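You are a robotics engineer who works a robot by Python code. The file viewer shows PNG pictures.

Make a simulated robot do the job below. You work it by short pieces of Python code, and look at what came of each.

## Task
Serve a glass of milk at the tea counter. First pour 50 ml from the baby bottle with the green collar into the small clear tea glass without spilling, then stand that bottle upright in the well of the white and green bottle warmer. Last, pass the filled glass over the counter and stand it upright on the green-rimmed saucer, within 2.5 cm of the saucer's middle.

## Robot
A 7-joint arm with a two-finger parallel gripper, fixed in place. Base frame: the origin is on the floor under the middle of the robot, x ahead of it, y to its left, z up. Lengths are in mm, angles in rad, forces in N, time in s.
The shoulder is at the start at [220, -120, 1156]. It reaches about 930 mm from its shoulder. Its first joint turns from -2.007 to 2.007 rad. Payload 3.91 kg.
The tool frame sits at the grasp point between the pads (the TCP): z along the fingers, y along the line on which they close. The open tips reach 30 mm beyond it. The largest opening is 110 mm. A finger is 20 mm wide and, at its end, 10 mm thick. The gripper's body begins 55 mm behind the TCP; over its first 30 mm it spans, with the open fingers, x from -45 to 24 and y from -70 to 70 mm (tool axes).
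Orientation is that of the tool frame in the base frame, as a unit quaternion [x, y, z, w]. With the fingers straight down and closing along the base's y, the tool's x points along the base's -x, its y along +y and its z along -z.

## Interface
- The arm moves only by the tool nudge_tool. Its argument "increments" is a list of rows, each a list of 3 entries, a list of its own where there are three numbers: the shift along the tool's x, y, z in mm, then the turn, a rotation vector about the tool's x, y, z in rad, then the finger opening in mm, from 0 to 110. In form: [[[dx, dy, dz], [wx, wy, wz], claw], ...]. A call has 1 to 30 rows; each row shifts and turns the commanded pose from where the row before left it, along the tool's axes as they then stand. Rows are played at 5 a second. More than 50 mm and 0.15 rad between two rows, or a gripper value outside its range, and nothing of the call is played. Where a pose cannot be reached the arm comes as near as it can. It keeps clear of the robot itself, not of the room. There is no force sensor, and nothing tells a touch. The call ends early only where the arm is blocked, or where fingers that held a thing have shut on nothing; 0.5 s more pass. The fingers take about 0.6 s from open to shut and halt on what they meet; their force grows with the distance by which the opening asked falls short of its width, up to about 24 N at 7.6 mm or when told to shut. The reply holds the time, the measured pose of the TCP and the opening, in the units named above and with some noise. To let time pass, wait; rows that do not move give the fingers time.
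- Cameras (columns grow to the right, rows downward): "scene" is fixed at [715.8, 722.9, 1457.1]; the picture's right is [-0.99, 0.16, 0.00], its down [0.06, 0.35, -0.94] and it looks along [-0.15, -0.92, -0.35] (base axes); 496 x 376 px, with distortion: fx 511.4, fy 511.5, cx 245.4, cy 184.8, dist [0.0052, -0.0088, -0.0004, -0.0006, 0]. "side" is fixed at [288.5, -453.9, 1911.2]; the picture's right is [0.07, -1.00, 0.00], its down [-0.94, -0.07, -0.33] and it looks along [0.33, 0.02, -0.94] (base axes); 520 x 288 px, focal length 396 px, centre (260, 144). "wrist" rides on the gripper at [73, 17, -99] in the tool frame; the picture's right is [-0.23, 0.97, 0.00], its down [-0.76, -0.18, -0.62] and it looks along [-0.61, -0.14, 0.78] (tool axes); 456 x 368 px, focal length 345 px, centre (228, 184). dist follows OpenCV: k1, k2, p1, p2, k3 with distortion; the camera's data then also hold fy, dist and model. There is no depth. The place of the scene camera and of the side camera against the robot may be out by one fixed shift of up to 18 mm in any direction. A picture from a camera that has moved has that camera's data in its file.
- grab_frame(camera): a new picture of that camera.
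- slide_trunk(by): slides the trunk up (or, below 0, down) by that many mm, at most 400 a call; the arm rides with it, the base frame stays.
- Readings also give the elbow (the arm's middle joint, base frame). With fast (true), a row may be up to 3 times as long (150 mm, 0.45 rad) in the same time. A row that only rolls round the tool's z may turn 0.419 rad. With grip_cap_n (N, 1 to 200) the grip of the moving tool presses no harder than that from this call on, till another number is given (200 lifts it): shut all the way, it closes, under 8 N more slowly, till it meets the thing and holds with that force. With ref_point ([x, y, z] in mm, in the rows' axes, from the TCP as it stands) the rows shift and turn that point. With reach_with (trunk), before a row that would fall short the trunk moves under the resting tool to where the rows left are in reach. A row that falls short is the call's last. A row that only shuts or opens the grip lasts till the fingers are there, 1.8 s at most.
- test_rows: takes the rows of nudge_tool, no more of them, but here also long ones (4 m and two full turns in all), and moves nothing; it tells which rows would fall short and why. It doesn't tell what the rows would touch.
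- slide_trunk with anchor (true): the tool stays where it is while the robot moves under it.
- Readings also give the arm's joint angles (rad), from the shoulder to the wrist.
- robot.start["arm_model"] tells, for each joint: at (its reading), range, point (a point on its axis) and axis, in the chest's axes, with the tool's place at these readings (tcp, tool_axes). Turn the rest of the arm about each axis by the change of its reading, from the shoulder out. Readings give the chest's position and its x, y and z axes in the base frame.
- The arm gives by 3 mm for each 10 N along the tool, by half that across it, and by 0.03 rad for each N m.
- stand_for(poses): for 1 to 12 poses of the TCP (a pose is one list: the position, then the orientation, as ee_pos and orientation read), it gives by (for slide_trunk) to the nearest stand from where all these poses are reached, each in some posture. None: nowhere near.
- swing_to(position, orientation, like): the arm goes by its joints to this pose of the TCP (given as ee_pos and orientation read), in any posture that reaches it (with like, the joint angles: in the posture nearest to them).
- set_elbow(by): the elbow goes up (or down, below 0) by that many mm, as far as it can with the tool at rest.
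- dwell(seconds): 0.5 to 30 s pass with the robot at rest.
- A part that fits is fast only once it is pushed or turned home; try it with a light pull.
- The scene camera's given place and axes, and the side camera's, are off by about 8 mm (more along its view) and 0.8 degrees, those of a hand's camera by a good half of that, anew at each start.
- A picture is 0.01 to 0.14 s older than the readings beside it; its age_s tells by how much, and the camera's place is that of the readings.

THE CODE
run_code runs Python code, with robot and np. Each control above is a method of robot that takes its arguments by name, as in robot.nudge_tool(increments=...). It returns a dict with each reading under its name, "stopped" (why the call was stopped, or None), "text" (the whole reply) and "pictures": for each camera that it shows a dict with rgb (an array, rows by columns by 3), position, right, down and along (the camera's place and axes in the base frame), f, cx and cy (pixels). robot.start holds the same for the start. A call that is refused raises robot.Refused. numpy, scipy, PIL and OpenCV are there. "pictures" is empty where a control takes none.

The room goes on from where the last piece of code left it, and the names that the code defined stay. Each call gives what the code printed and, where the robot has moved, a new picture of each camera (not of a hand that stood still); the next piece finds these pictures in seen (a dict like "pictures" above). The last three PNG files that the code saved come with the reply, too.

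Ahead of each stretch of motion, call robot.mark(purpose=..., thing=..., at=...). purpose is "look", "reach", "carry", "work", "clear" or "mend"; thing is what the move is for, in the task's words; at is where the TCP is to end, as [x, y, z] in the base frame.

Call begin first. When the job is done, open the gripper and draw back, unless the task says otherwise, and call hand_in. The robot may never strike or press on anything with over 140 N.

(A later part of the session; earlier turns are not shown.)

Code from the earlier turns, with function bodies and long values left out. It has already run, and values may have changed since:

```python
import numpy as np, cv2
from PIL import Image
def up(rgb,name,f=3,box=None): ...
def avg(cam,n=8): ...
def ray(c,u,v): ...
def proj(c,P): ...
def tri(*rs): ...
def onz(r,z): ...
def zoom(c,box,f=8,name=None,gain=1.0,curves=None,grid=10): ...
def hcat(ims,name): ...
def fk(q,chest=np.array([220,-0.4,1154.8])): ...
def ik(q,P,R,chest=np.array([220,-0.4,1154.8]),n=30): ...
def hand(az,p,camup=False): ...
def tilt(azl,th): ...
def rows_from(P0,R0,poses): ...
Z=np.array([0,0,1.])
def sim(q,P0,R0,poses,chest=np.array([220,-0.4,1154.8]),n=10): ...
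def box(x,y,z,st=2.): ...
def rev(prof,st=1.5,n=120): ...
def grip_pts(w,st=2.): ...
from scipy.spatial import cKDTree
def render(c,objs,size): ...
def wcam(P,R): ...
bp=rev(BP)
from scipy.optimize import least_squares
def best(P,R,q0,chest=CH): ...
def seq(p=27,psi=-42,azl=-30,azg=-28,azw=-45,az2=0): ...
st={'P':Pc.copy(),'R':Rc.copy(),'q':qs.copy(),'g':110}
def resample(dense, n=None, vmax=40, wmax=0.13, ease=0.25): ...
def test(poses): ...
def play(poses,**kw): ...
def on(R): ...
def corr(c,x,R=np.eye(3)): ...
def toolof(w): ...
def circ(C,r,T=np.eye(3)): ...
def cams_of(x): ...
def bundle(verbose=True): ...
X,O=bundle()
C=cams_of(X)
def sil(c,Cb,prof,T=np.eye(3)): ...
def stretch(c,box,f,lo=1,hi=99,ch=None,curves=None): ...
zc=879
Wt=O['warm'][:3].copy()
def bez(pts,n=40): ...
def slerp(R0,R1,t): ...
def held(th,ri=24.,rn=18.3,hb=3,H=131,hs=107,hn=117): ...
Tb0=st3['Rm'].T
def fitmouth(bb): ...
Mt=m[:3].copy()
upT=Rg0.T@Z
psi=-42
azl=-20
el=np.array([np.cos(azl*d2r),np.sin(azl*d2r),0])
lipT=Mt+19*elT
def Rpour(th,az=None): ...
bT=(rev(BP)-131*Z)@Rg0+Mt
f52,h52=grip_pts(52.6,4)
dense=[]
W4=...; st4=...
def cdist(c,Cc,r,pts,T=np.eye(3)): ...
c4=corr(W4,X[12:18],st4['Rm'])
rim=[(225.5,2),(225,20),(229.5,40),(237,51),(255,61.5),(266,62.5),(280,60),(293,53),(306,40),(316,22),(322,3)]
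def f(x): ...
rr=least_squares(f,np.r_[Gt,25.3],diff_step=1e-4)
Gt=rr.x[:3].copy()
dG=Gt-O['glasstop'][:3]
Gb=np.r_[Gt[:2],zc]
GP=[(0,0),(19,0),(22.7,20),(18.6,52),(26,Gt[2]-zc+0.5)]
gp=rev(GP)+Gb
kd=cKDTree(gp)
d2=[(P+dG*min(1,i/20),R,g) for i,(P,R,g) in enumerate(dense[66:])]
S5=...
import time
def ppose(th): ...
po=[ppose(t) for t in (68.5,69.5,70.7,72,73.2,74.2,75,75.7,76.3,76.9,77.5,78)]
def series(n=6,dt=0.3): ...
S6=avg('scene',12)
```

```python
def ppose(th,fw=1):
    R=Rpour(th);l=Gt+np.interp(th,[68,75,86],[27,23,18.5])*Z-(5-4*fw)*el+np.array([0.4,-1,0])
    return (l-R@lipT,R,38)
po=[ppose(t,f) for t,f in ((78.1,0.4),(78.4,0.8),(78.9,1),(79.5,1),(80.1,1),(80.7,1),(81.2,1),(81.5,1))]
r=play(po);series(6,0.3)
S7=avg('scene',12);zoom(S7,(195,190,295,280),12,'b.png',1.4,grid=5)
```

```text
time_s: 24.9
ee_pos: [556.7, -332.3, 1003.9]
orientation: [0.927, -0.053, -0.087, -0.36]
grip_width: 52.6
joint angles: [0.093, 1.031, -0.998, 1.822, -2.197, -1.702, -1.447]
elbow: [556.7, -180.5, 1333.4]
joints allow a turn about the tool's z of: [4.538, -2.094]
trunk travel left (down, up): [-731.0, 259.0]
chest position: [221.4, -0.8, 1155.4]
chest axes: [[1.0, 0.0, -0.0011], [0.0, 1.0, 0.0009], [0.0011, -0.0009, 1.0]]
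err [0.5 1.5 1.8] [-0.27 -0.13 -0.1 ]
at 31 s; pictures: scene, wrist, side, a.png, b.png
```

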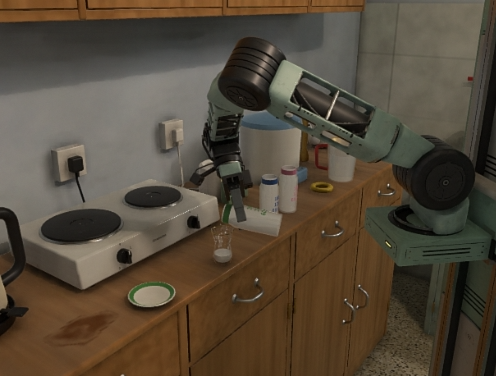

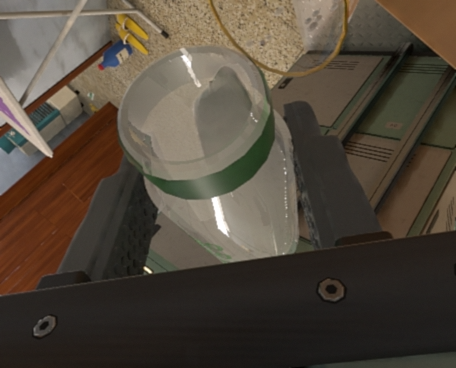

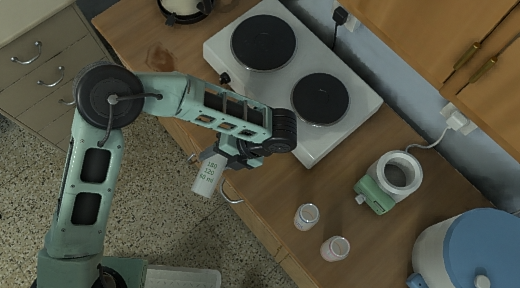

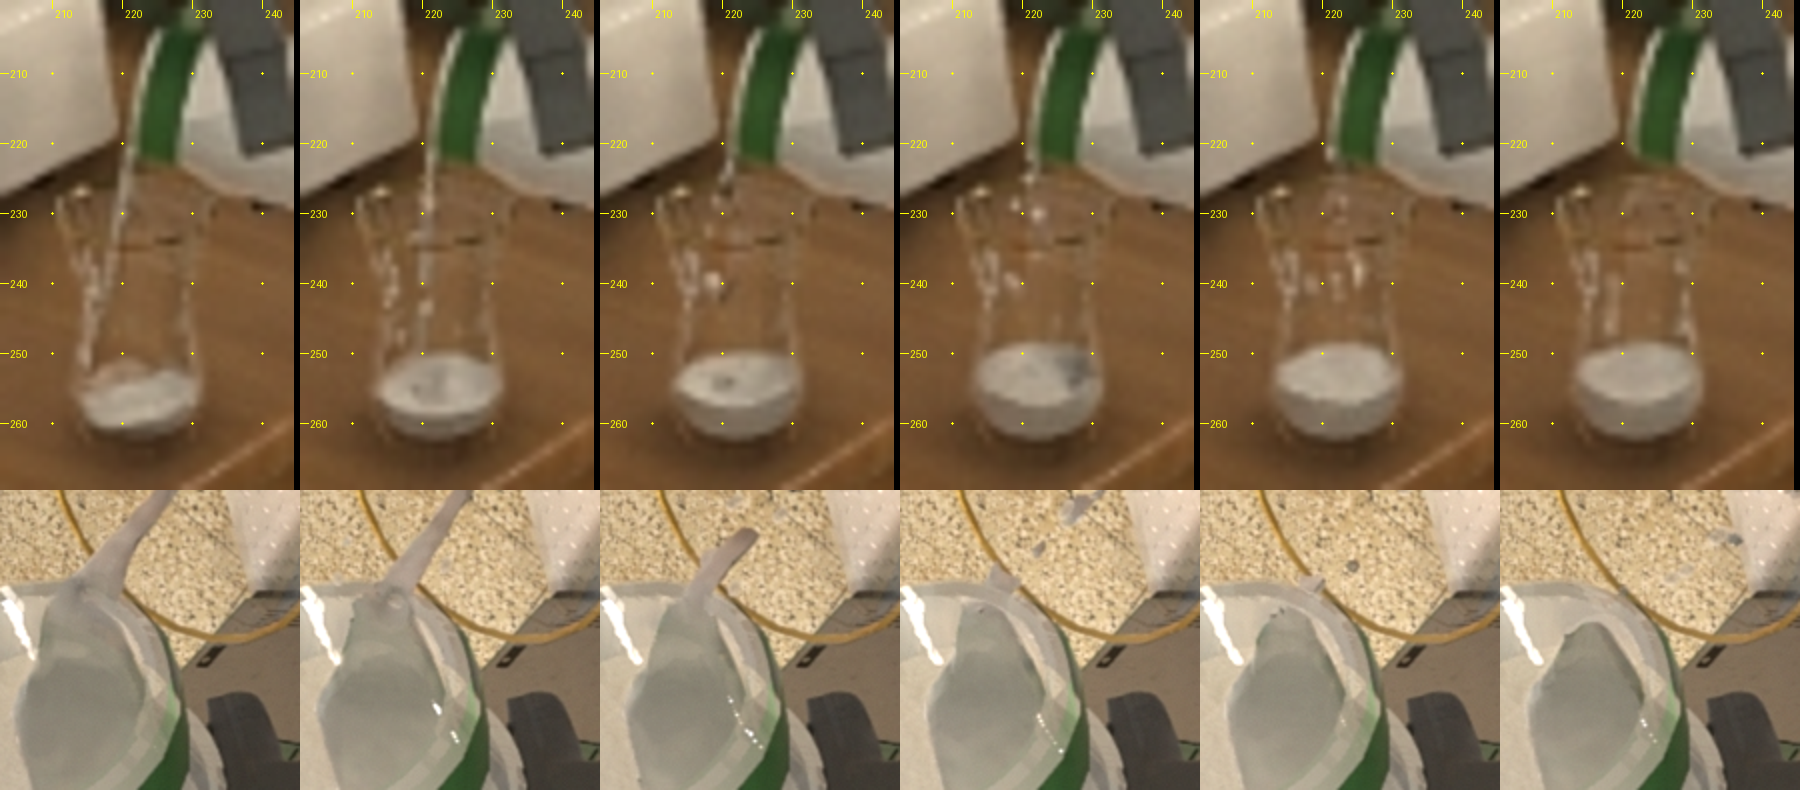

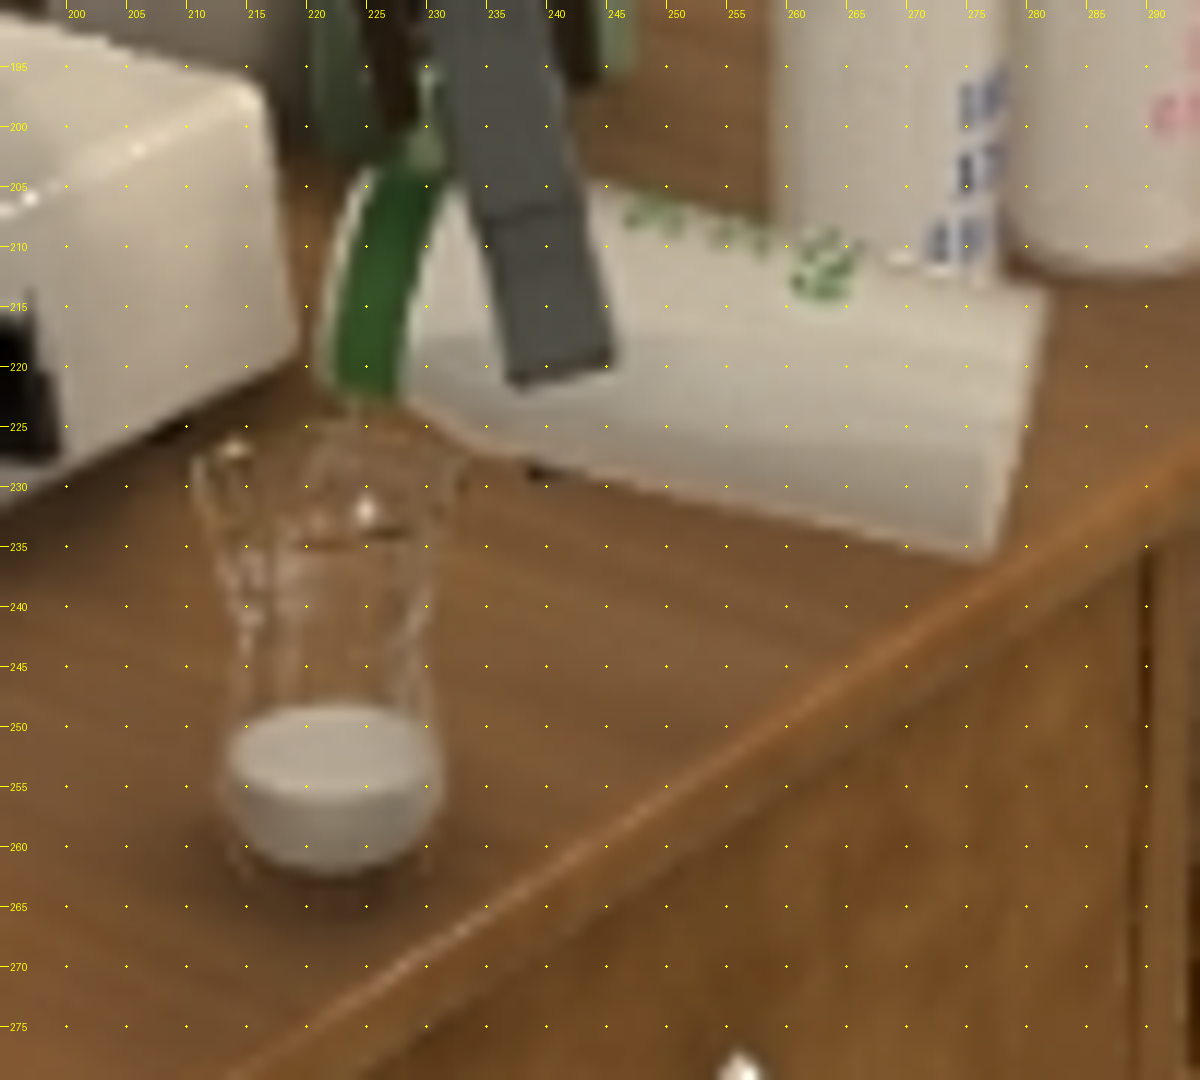

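```python
def hpix(v):
    hs=np.linspace(-5,100,1000);return np.interp(-v,-proj(C['s'],Gb+hs[:,None]*Z)[:,1],hs)
print([hpix(v).round(1) for v in (258.6,252.2,247,242,238,229.5)],(Gb+30*Z-C['s']['position'])@C['s']['along']/511.4)
po=[ppose(t,0.8) for t in (81.8,82.2,82.6,83,83.4,83.8,84.2,84.6,85)]
r=play(po);series(6,0.4)
S8=avg('scene',12);zoom(S8,(195,190,295,280),12,'b.png',1.4,grid=5)
```

```text
[np.float64(9.3), np.float64(26.0), np.float64(39.5), np.float64(52.3), np.float64(62.6), np.float64(84.1)] 2.3232995210392433
time_s: 34.9
ee_pos: [557.2, -334.0, 1004.1]
orientation: [0.919, -0.064, -0.116, -0.371]
grip_width: 52.5
joint angles: [0.099, 1.052, -0.991, 1.787, -2.225, -1.744, -1.398]
elbow: [557.4, -188.8, 1327.5]
joints allow a turn about the tool's z of: [4.538, -2.269]
trunk travel left (down, up): [-731.0, 259.0]
chest position: [221.4, -0.9, 1155.4]
chest axes: [[1.0, 0.0, -0.0011], [0.0, 1.0, 0.0009], [0.0011, -0.0009, 1.0]]
err [ 0.7 -0.1  1.1] [ 0.09  0.13 -0.22]
at 41 s; pictures: scene, wrist, side, a.png, b.png
```

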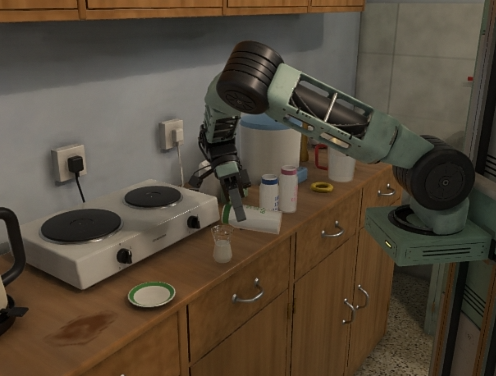

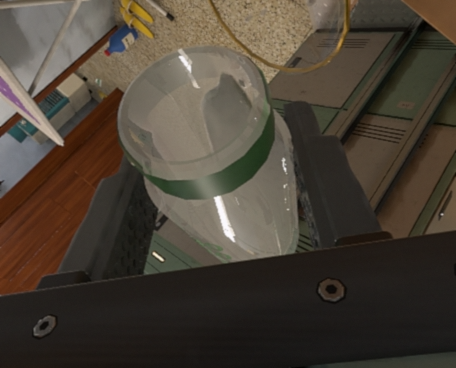

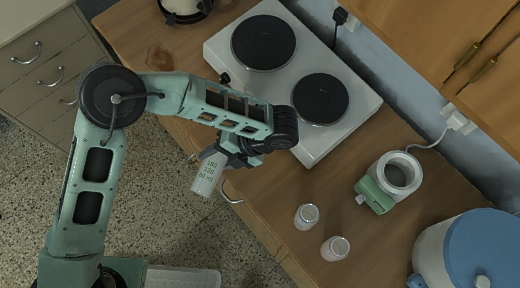

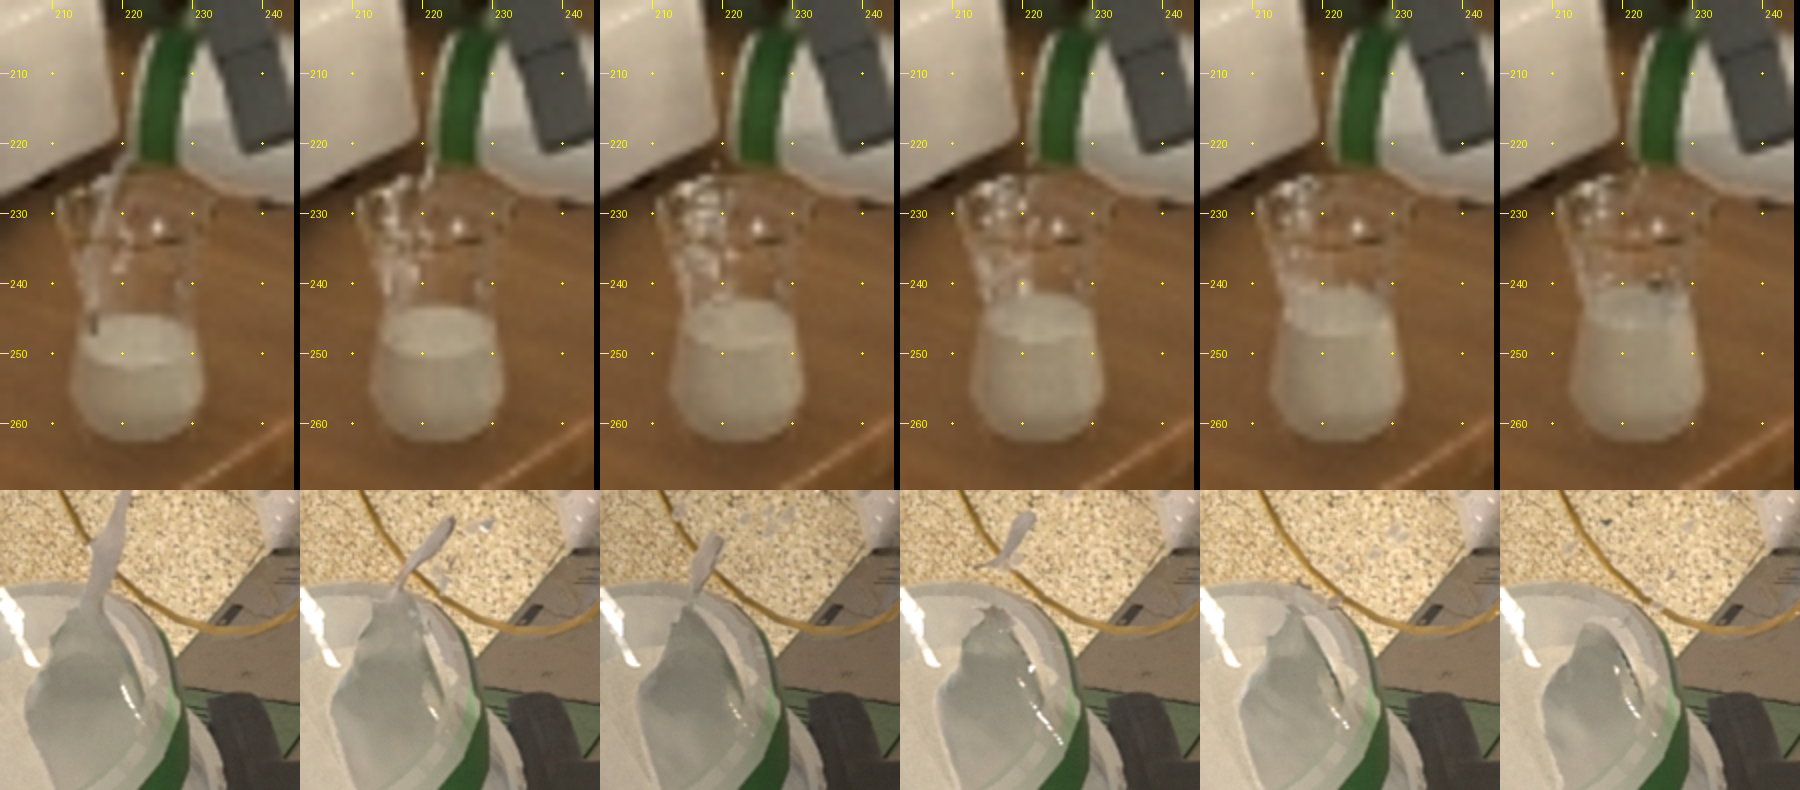

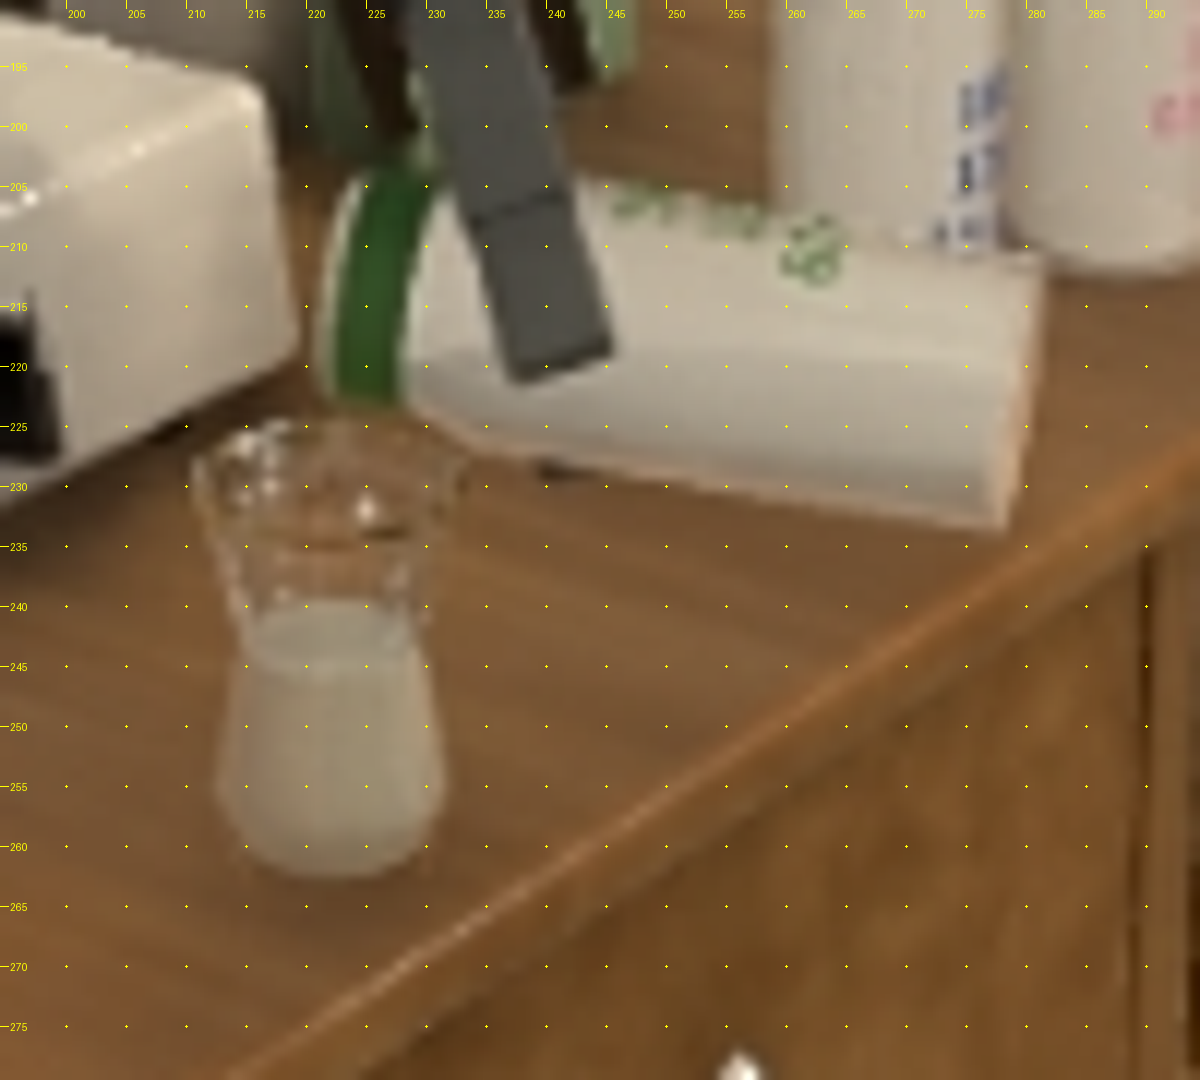

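```python
S8=avg('scene',24)
b=S8['fl'].mean(2);b0=S5['fl'].mean(2);g=np.median(b[245:265,200:210]/b0[245:265,200:210]);b0=b0*g
bg=cv2.inpaint(np.clip(b0,0,255).astype(np.uint8),cv2.rectangle(np.zeros(b0.shape,np.uint8),(211,236),(233,263),1,-1),3,cv2.INPAINT_TELEA)
for v in range(238,265):
    row=b[v]
    def edge(xs):
        out=row[xs[0]];
        d=np.diff(row[xs]);i=np.argmax(d);lo=row[xs[max(i-2,0)]];hi=row[xs[min(i+3,len(xs)-1)]];m=(lo+hi)/2
        for j in range(max(i-2,0),len(xs)-1):
            if row[xs[j]]<=m<row[xs[j+1]]:return xs[j]+(xs[j+1]-xs[j])*(m-row[xs[j]])/(row[xs[j+1]]-row[xs[j]])
        return np.nan
    l=edge(np.arange(208,221));rr_=edge(np.arange(236,223,-1));print(v,hpix(v).round(1),round(l,2),round(rr_,2),round((rr_-l)/2*2.323,1))
for ri in(23.5,24,24.5):
    V0=np.pi*ri**2*58/1000
    rs=np.linspace(8,19,111);hv=np.array([held(78,ri,x) for x in rs]);rn=rs[np.argmin(abs(hv-(V0-0.7)))];print(ri,round(V0,1),rn,round(V0-held(81.5,ri,rn),1),round(V0-held(85,ri,rn),1))
IP=[(17,9.3),(20,14),(21.3,19),(20.8,26),(19.7,32),(18.3,40),(16.8,50.8)]
def vol(IP,h):
    a=np.array(IP);hs=np.arange(a[0,1],h,0.05);return (np.pi*np.interp(hs,a[:,1],a[:,0])**2).sum()*0.05/1000
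print(vol(IP,26),vol(IP,50.8))
c=corr(S8,X[:6]);hcat([stretch(c,(205,220,238,268),20,1,95),stretch(c,(205,220,238,268),20,1,95,curves=sil(0,Gb,IP))],'a.png')
```

```text
238 62.6 212.18 nan nan
239 60.0 212.64 224.92 14.3
240 57.5 213.05 228.46 17.9
241 54.9 213.5 230.25 19.5
242 52.3 214.41 229.19 17.2
243 49.8 214.47 229.04 16.9
244 47.2 214.76 229.7 17.4
245 44.6 214.24 230.13 18.5
246 42.1 213.75 230.31 19.2
247 39.5 213.63 230.48 19.6
248 36.9 213.56 230.52 19.7
249 34.3 213.45 230.68 20.0
250 31.7 213.15 230.9 20.6
251 29.1 213.02 231.12 21.0
252 26.5 212.73 231.17 21.4
253 23.9 212.69 231.39 21.7
254 21.3 212.56 231.51 22.0
255 18.7 212.35 231.55 22.3
256 16.1 212.55 231.28 21.7
257 13.5 213.27 231.01 20.6
258 10.9 213.61 230.35 19.4
259 8.2 214.34 230.32 18.6
260 5.6 214.53 229.77 17.7
261 3.0 216.39 228.37 13.9
262 0.3 218.46 226.43 9.3
263 -2.3 219.66 nan nan
264 -5.0 nan nan nan
23.5 100.6 14.600000000000001 24.1 46.9
24 105.0 14.5 24.3 47.6
24.5 109.4 14.5 25.0 48.8
21.498515285307242 48.775390168703225
at 41 s; pictures: a.png
```

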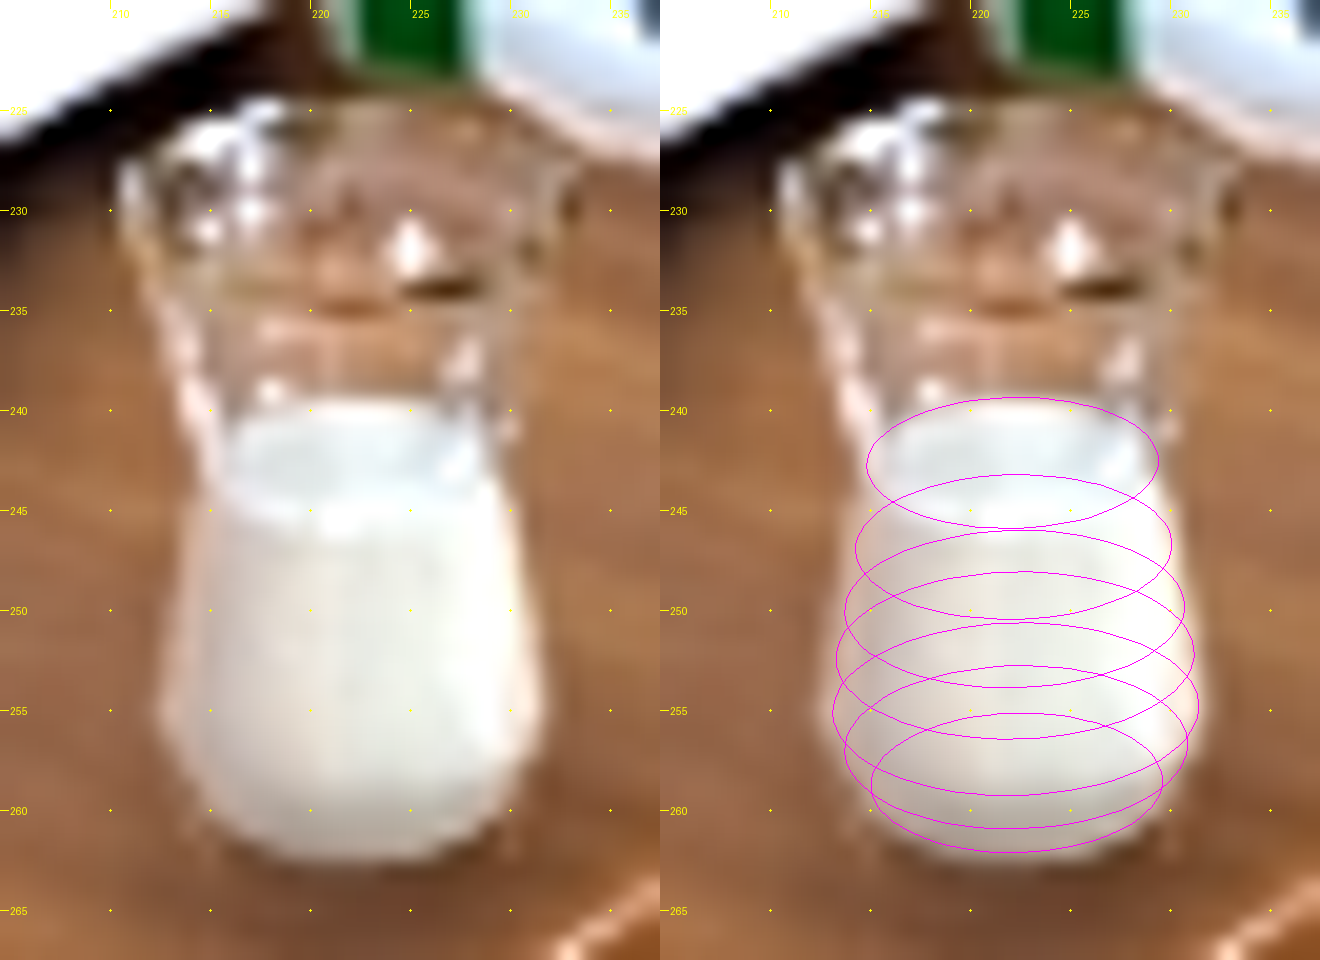

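```python
po=[ppose(t,0.8) for t in (85.3,85.5)]
r=play(po);series(6,0.35)
S9=avg('scene',16);c=corr(S9,X[:6]);hcat([stretch(S8,(205,220,238,268),20,1,99),stretch(c,(205,220,238,268),20,1,99)],'b.png')
```

```text
time_s: 41.1
ee_pos: [556.8, -332.8, 1005.2]
orientation: [0.919, -0.065, -0.119, -0.371]
grip_width: 52.5
joint angles: [0.099, 1.054, -0.993, 1.782, -2.231, -1.747, -1.393]
elbow: [558.0, -186.7, 1328.1]
joints allow a turn about the tool's z of: [4.538, -2.269]
trunk travel left (down, up): [-731.0, 259.0]
chest position: [221.4, -0.8, 1155.4]
chest axes: [[1.0, 0.0, -0.0011], [0.0, 1.0, 0.0009], [0.0011, -0.0009, 1.0]]
err [0.1 1.2 2.1] [-0.08  0.02 -0.2 ]
at 45 s; pictures: scene, wrist, side, a.png, b.png
```

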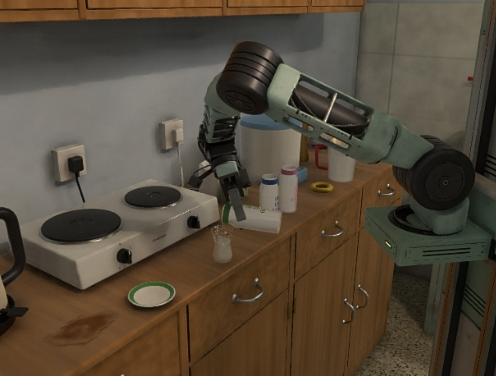

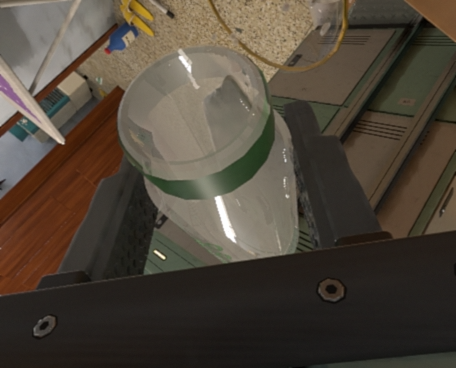

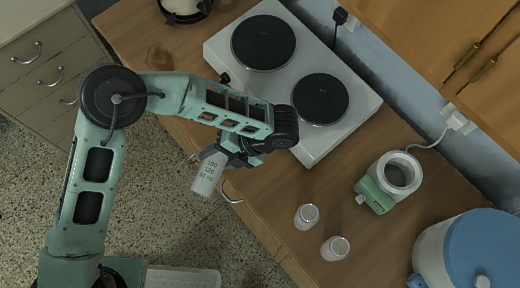

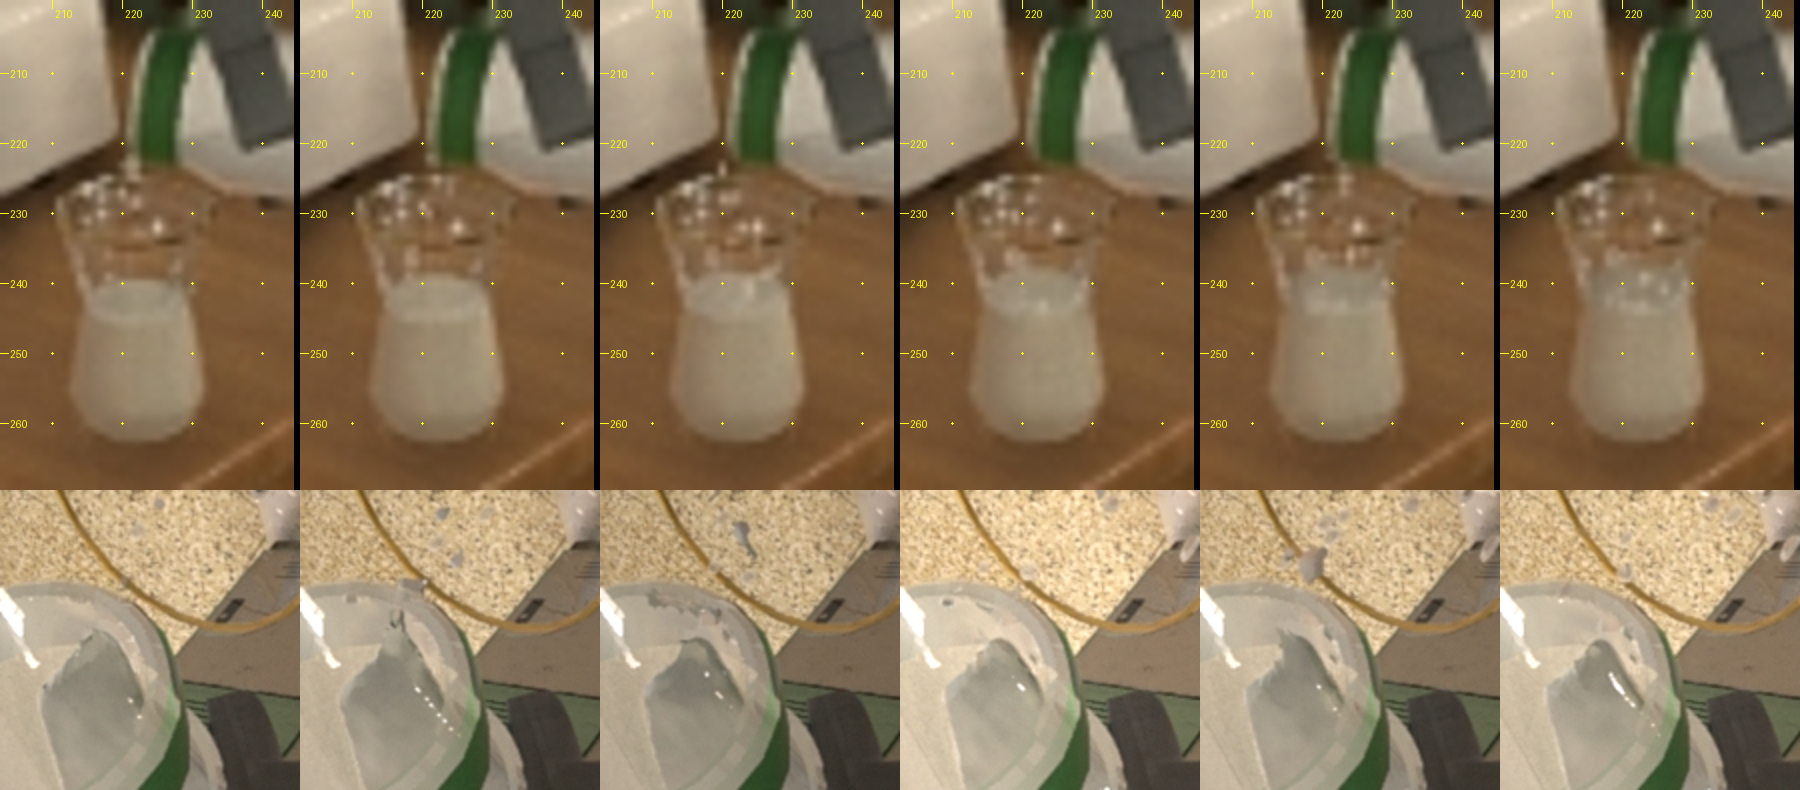

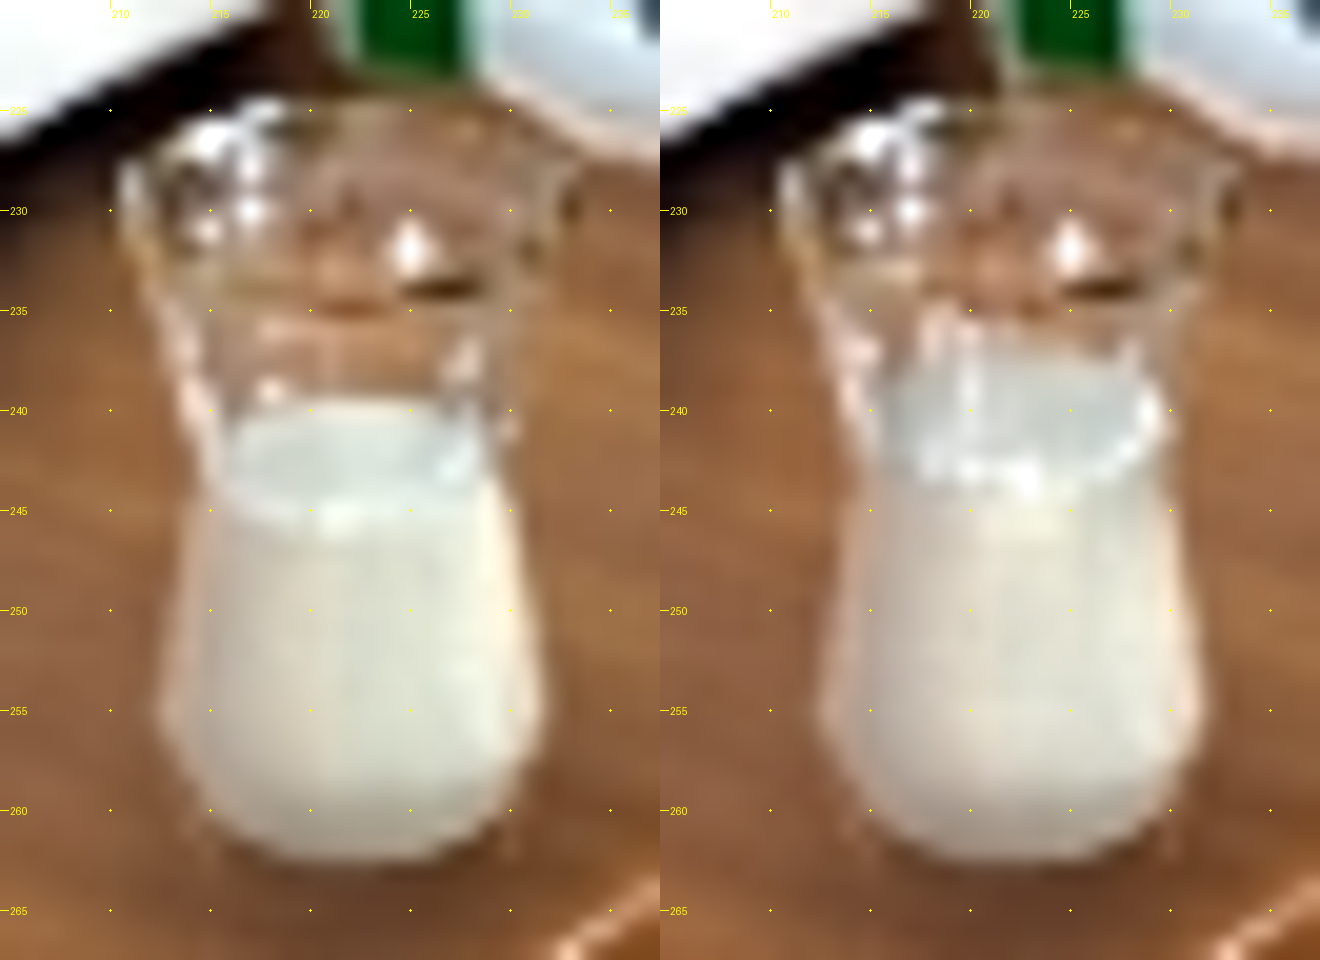

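```python
Wc=Wt+np.array([1.5,0,0])
Rw=hand(-42,27,True);botT=Mt-131*upT
Pw=Wc+28*Z-Rw@botT
lipA=st['P']+st['R']@lipT;lipB=Gt+31*Z-7*el;lipE=Pw+Rw@lipT
dn=[]
for t in np.linspace(0,1,21)[:-1]:
    R=Rpour(85.5-17.5*t);dn.append((lipA+(lipB-lipA)*np.array([t*t,t*t,t])-R@lipT,R,38))
pp=bez([lipB,lipB+45*Z-22*el,np.r_[555,-380,1130],np.r_[558,-600,1160],lipE+np.r_[0,25,12],lipE],100)
ss=lambda u:np.clip(u,0,1)**2*(3-2*np.clip(u,0,1))
for i,l in enumerate(pp):
    t=i/100;th=68*(1-min(1,t/0.6))**1.6;az=azl+(-42+psi-azl)*ss((t-0.15)/0.7)
    R=Rpour(th,az);dn.append((l-R@lipT,R,38))
po=resample(dn,n=30,vmax=30,wmax=0.11,ease=0.12)
kp=cKDTree(np.vstack([bp+np.r_[O[k][:2],zc] for k in('btop','ptop')]))
wrist=box((-50,50),(-55,55),(-260,-150),8)
q=st['q']
for P,R,_ in po:
    q,e=ik(q,P,R);print(P.round(),round(np.degrees(np.arccos((R@upT)[2].clip(-1,1)))),q.round(2),'glass',[round(kd.query(x@R.T+P)[0].min()) for x in(bT[::3],f52[::3])],'bottles',[round(kp.query(x@R.T+P)[0].min()) for x in(bT[::9],h52[::3],wrist)],'low',round((bT@R.T+P)[:,2].min()))
test(po)
```

```text
[ 556. -334. 1003.] 85 [ 0.11  1.06 -0.99  1.78 -2.22 -1.74 -1.4 ] glass [9, 12] bottles [201, 106, 118] low 963
[ 555. -333. 1003.] 82 [ 0.1   1.04 -0.99  1.8  -2.21 -1.72 -1.43] glass [10, 11] bottles [201, 105, 117] low 959
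[ 554. -333. 1003.] 78 [ 0.1   1.01 -1.    1.85 -2.18 -1.67 -1.49] glass [11, 11] bottles [201, 104, 115] low 953
[ 550. -331. 1003.] 73 [ 0.09  0.98 -1.    1.91 -2.14 -1.61 -1.57] glass [12, 11] bottles [201, 102, 113] low 945
[ 546. -329. 1004.] 67 [ 0.09  0.94 -1.    1.98 -2.09 -1.55 -1.66] glass [15, 11] bottles [202, 101, 112] low 937
[ 542. -329. 1008.] 61 [ 0.09  0.89 -1.01  2.04 -2.05 -1.5  -1.75] glass [20, 11] bottles [201, 100, 112] low 934
[ 539. -330. 1013.] 55 [ 0.1   0.85 -1.01  2.09 -2.   -1.46 -1.85] glass [26, 13] bottles [199, 100, 113] low 932
[ 536. -333. 1018.] 49 [ 0.12  0.81 -1.01  2.14 -1.96 -1.43 -1.95] glass [31, 19] bottles [195, 99, 113] low 932
[ 534. -339. 1025.] 44 [ 0.14  0.78 -1.01  2.18 -1.91 -1.42 -2.05] glass [35, 28] bottles [188, 96, 113] low 934
[ 532. -347. 1033.] 38 [ 0.17  0.75 -1.    2.2  -1.86 -1.41 -2.15] glass [37, 39] bottles [180, 93, 112] low 937
[ 531. -358. 1041.] 32 [ 0.21  0.72 -1.    2.23 -1.81 -1.41 -2.23] glass [38, 50] bottles [170, 89, 111] low 942
[ 531. -371. 1049.] 27 [ 0.25  0.7  -1.    2.25 -1.74 -1.42 -2.29] glass [38, 63] bottles [159, 84, 112] low 949
[ 531. -386. 1057.] 22 [ 0.28  0.69 -0.99  2.26 -1.67 -1.43 -2.35] glass [38, 78] bottles [146, 78, 113] low 956
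[ 532. -403. 1064.] 18 [ 0.32  0.68 -0.99  2.27 -1.59 -1.43 -2.38] glass [40, 86] bottles [132, 71, 115] low 963
[ 533. -422. 1072.] 14 [ 0.34  0.67 -0.99  2.28 -1.51 -1.43 -2.41] glass [47, 95] bottles [116, 65, 117] low 970
[ 535. -443. 1078.] 10 [ 0.36  0.67 -0.98  2.28 -1.42 -1.42 -2.42] glass [61, 107] bottles [101, 63, 118] low 978
[ 536. -465. 1085.] 7 [ 0.38  0.67 -0.98  2.27 -1.33 -1.41 -2.43] glass [81, 122] bottles [85, 64, 120] low 985
[ 538. -489. 1091.] 5 [ 0.39  0.68 -0.98  2.26 -1.24 -1.38 -2.42] glass [105, 142] bottles [71, 68, 121] low 992
[ 540. -515. 1096.] 2 [ 0.4   0.69 -0.98  2.23 -1.14 -1.35 -2.4 ] glass [132, 164] bottles [62, 73, 122] low 998
[ 542. -542. 1101.] 1 [ 0.4   0.71 -0.97  2.2  -1.06 -1.3  -2.37] glass [160, 189] bottles [59, 78, 123] low 1004
[ 544. -569. 1105.] 0 [ 0.41  0.73 -0.98  2.16 -1.   -1.24 -2.32] glass [188, 211] bottles [63, 83, 123] low 1009
[ 545. -597. 1109.] 0 [ 0.41  0.75 -0.98  2.1  -0.95 -1.17 -2.26] glass [216, 235] bottles [73, 87, 124] low 1012
[ 547. -624. 1111.] 0 [ 0.43  0.77 -0.97  2.04 -0.91 -1.11 -2.2 ] glass [243, 258] bottles [87, 94, 124] low 1015
[ 549. -652. 1113.] 0 [ 0.45  0.8  -0.97  1.97 -0.89 -1.05 -2.14] glass [271, 280] bottles [105, 103, 126] low 1017
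[ 550. -679. 1114.] 0 [ 0.48  0.84 -0.96  1.89 -0.88 -1.   -2.08] glass [298, 301] bottles [125, 112, 127] low 1018
[ 552. -707. 1114.] 0 [ 0.52  0.87 -0.95  1.8  -0.88 -0.96 -2.02] glass [325, 323] bottles [146, 121, 127] low 1018
[ 552. -734. 1113.] 0 [ 0.58  0.92 -0.94  1.7  -0.91 -0.95 -1.97] glass [351, 345] bottles [168, 128, 128] low 1016
[ 552. -753. 1111.] 0 [ 0.62  0.95 -0.92  1.63 -0.92 -0.95 -1.93] glass [370, 361] bottles [180, 132, 130] low 1014
[ 552. -764. 1108.] 0 [ 0.64  0.97 -0.92  1.59 -0.93 -0.94 -1.91] glass [381, 370] bottles [186, 135, 131] low 1012
[ 553. -768. 1107.] 0 [ 0.65  0.98 -0.92  1.57 -0.93 -0.94 -1.91] glass [384, 372] bottles [188, 135, 131] low 1010
30 rows, max 27.6 0.101
every row is in reach
at 45 s; pictures: scene, wrist, side
```

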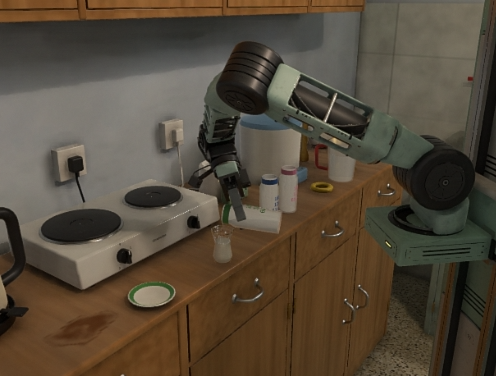

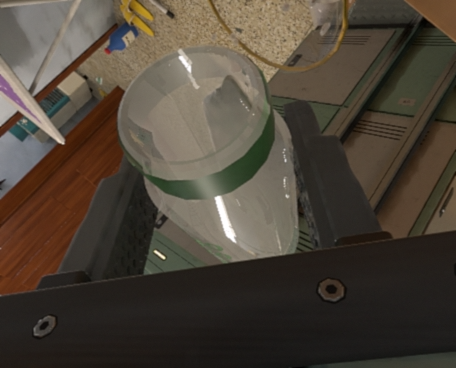

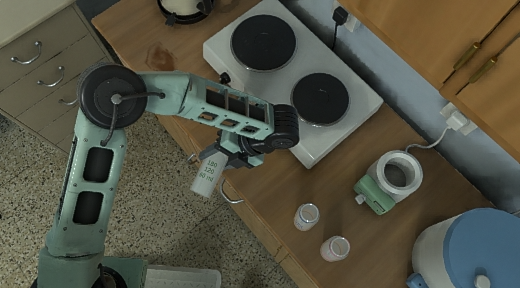

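```python
po=[(P+np.interp(i,[0,2,5,8,18],[0,2,7,7,0])*Z,R,g) for i,(P,R,g) in enumerate(po)]
robot.mark(purpose='carry',thing='baby bottle with the green collar, to the well of the bottle warmer',at=(Pw-94*Z).round().tolist())
r=play(po)
S10=avg('scene',16);D10=avg('side',16);W10=avg('wrist',8);st10=dict(st)
P,R=st['Pm'],st['Rm'];bc=[circ(Mt,20.6,Tb0)@R.T+P,circ(botT,26,Tb0)@R.T+P]
wc=[circ(Wt,38),circ(Wt-66*Z,38)]
zoom(corr(W10,X[12:18],R),(0,0,456,368),3,'a.png',1.4,bc+wc+[circ(Wt-6*Z,57)],grid=20)
hcat([zoom(corr(S10,X[:6]),(190,90,260,200),9,None,1.4,bc+wc[:1]),zoom(corr(D10,X[6:12]),(350,125,450,220),10,None,1.5,bc+wc)],'b.png')
hcat([zoom(S10,(195,210,255,280),14,None,1.4),zoom(D10,(190,115,260,185),14,None,1.5)],'c.png')
```

```text
time_s: 51.9
ee_pos: [551.1, -764.2, 1107.4]
orientation: [0.797, -0.304, 0.486, 0.188]
grip_width: 52.5
joint angles: [0.641, 0.97, -0.93, 1.592, -0.932, -0.953, -1.913]
elbow: [464.1, -340.5, 1351.7]
joints allow a turn about the tool's z of: [6.283, -1.92]
trunk travel left (down, up): [-731.0, 259.0]
chest position: [220.9, -0.6, 1155.0]
chest axes: [[1.0, -0.0001, -0.0009], [0.0001, 1.0, 0.0013], [0.0009, -0.0013, 1.0]]
err [-1.4  3.3  0.5] [-0.07  0.28  0.1 ]
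at 52 s; pictures: scene, wrist, side, a.png, b.png, c.png
```

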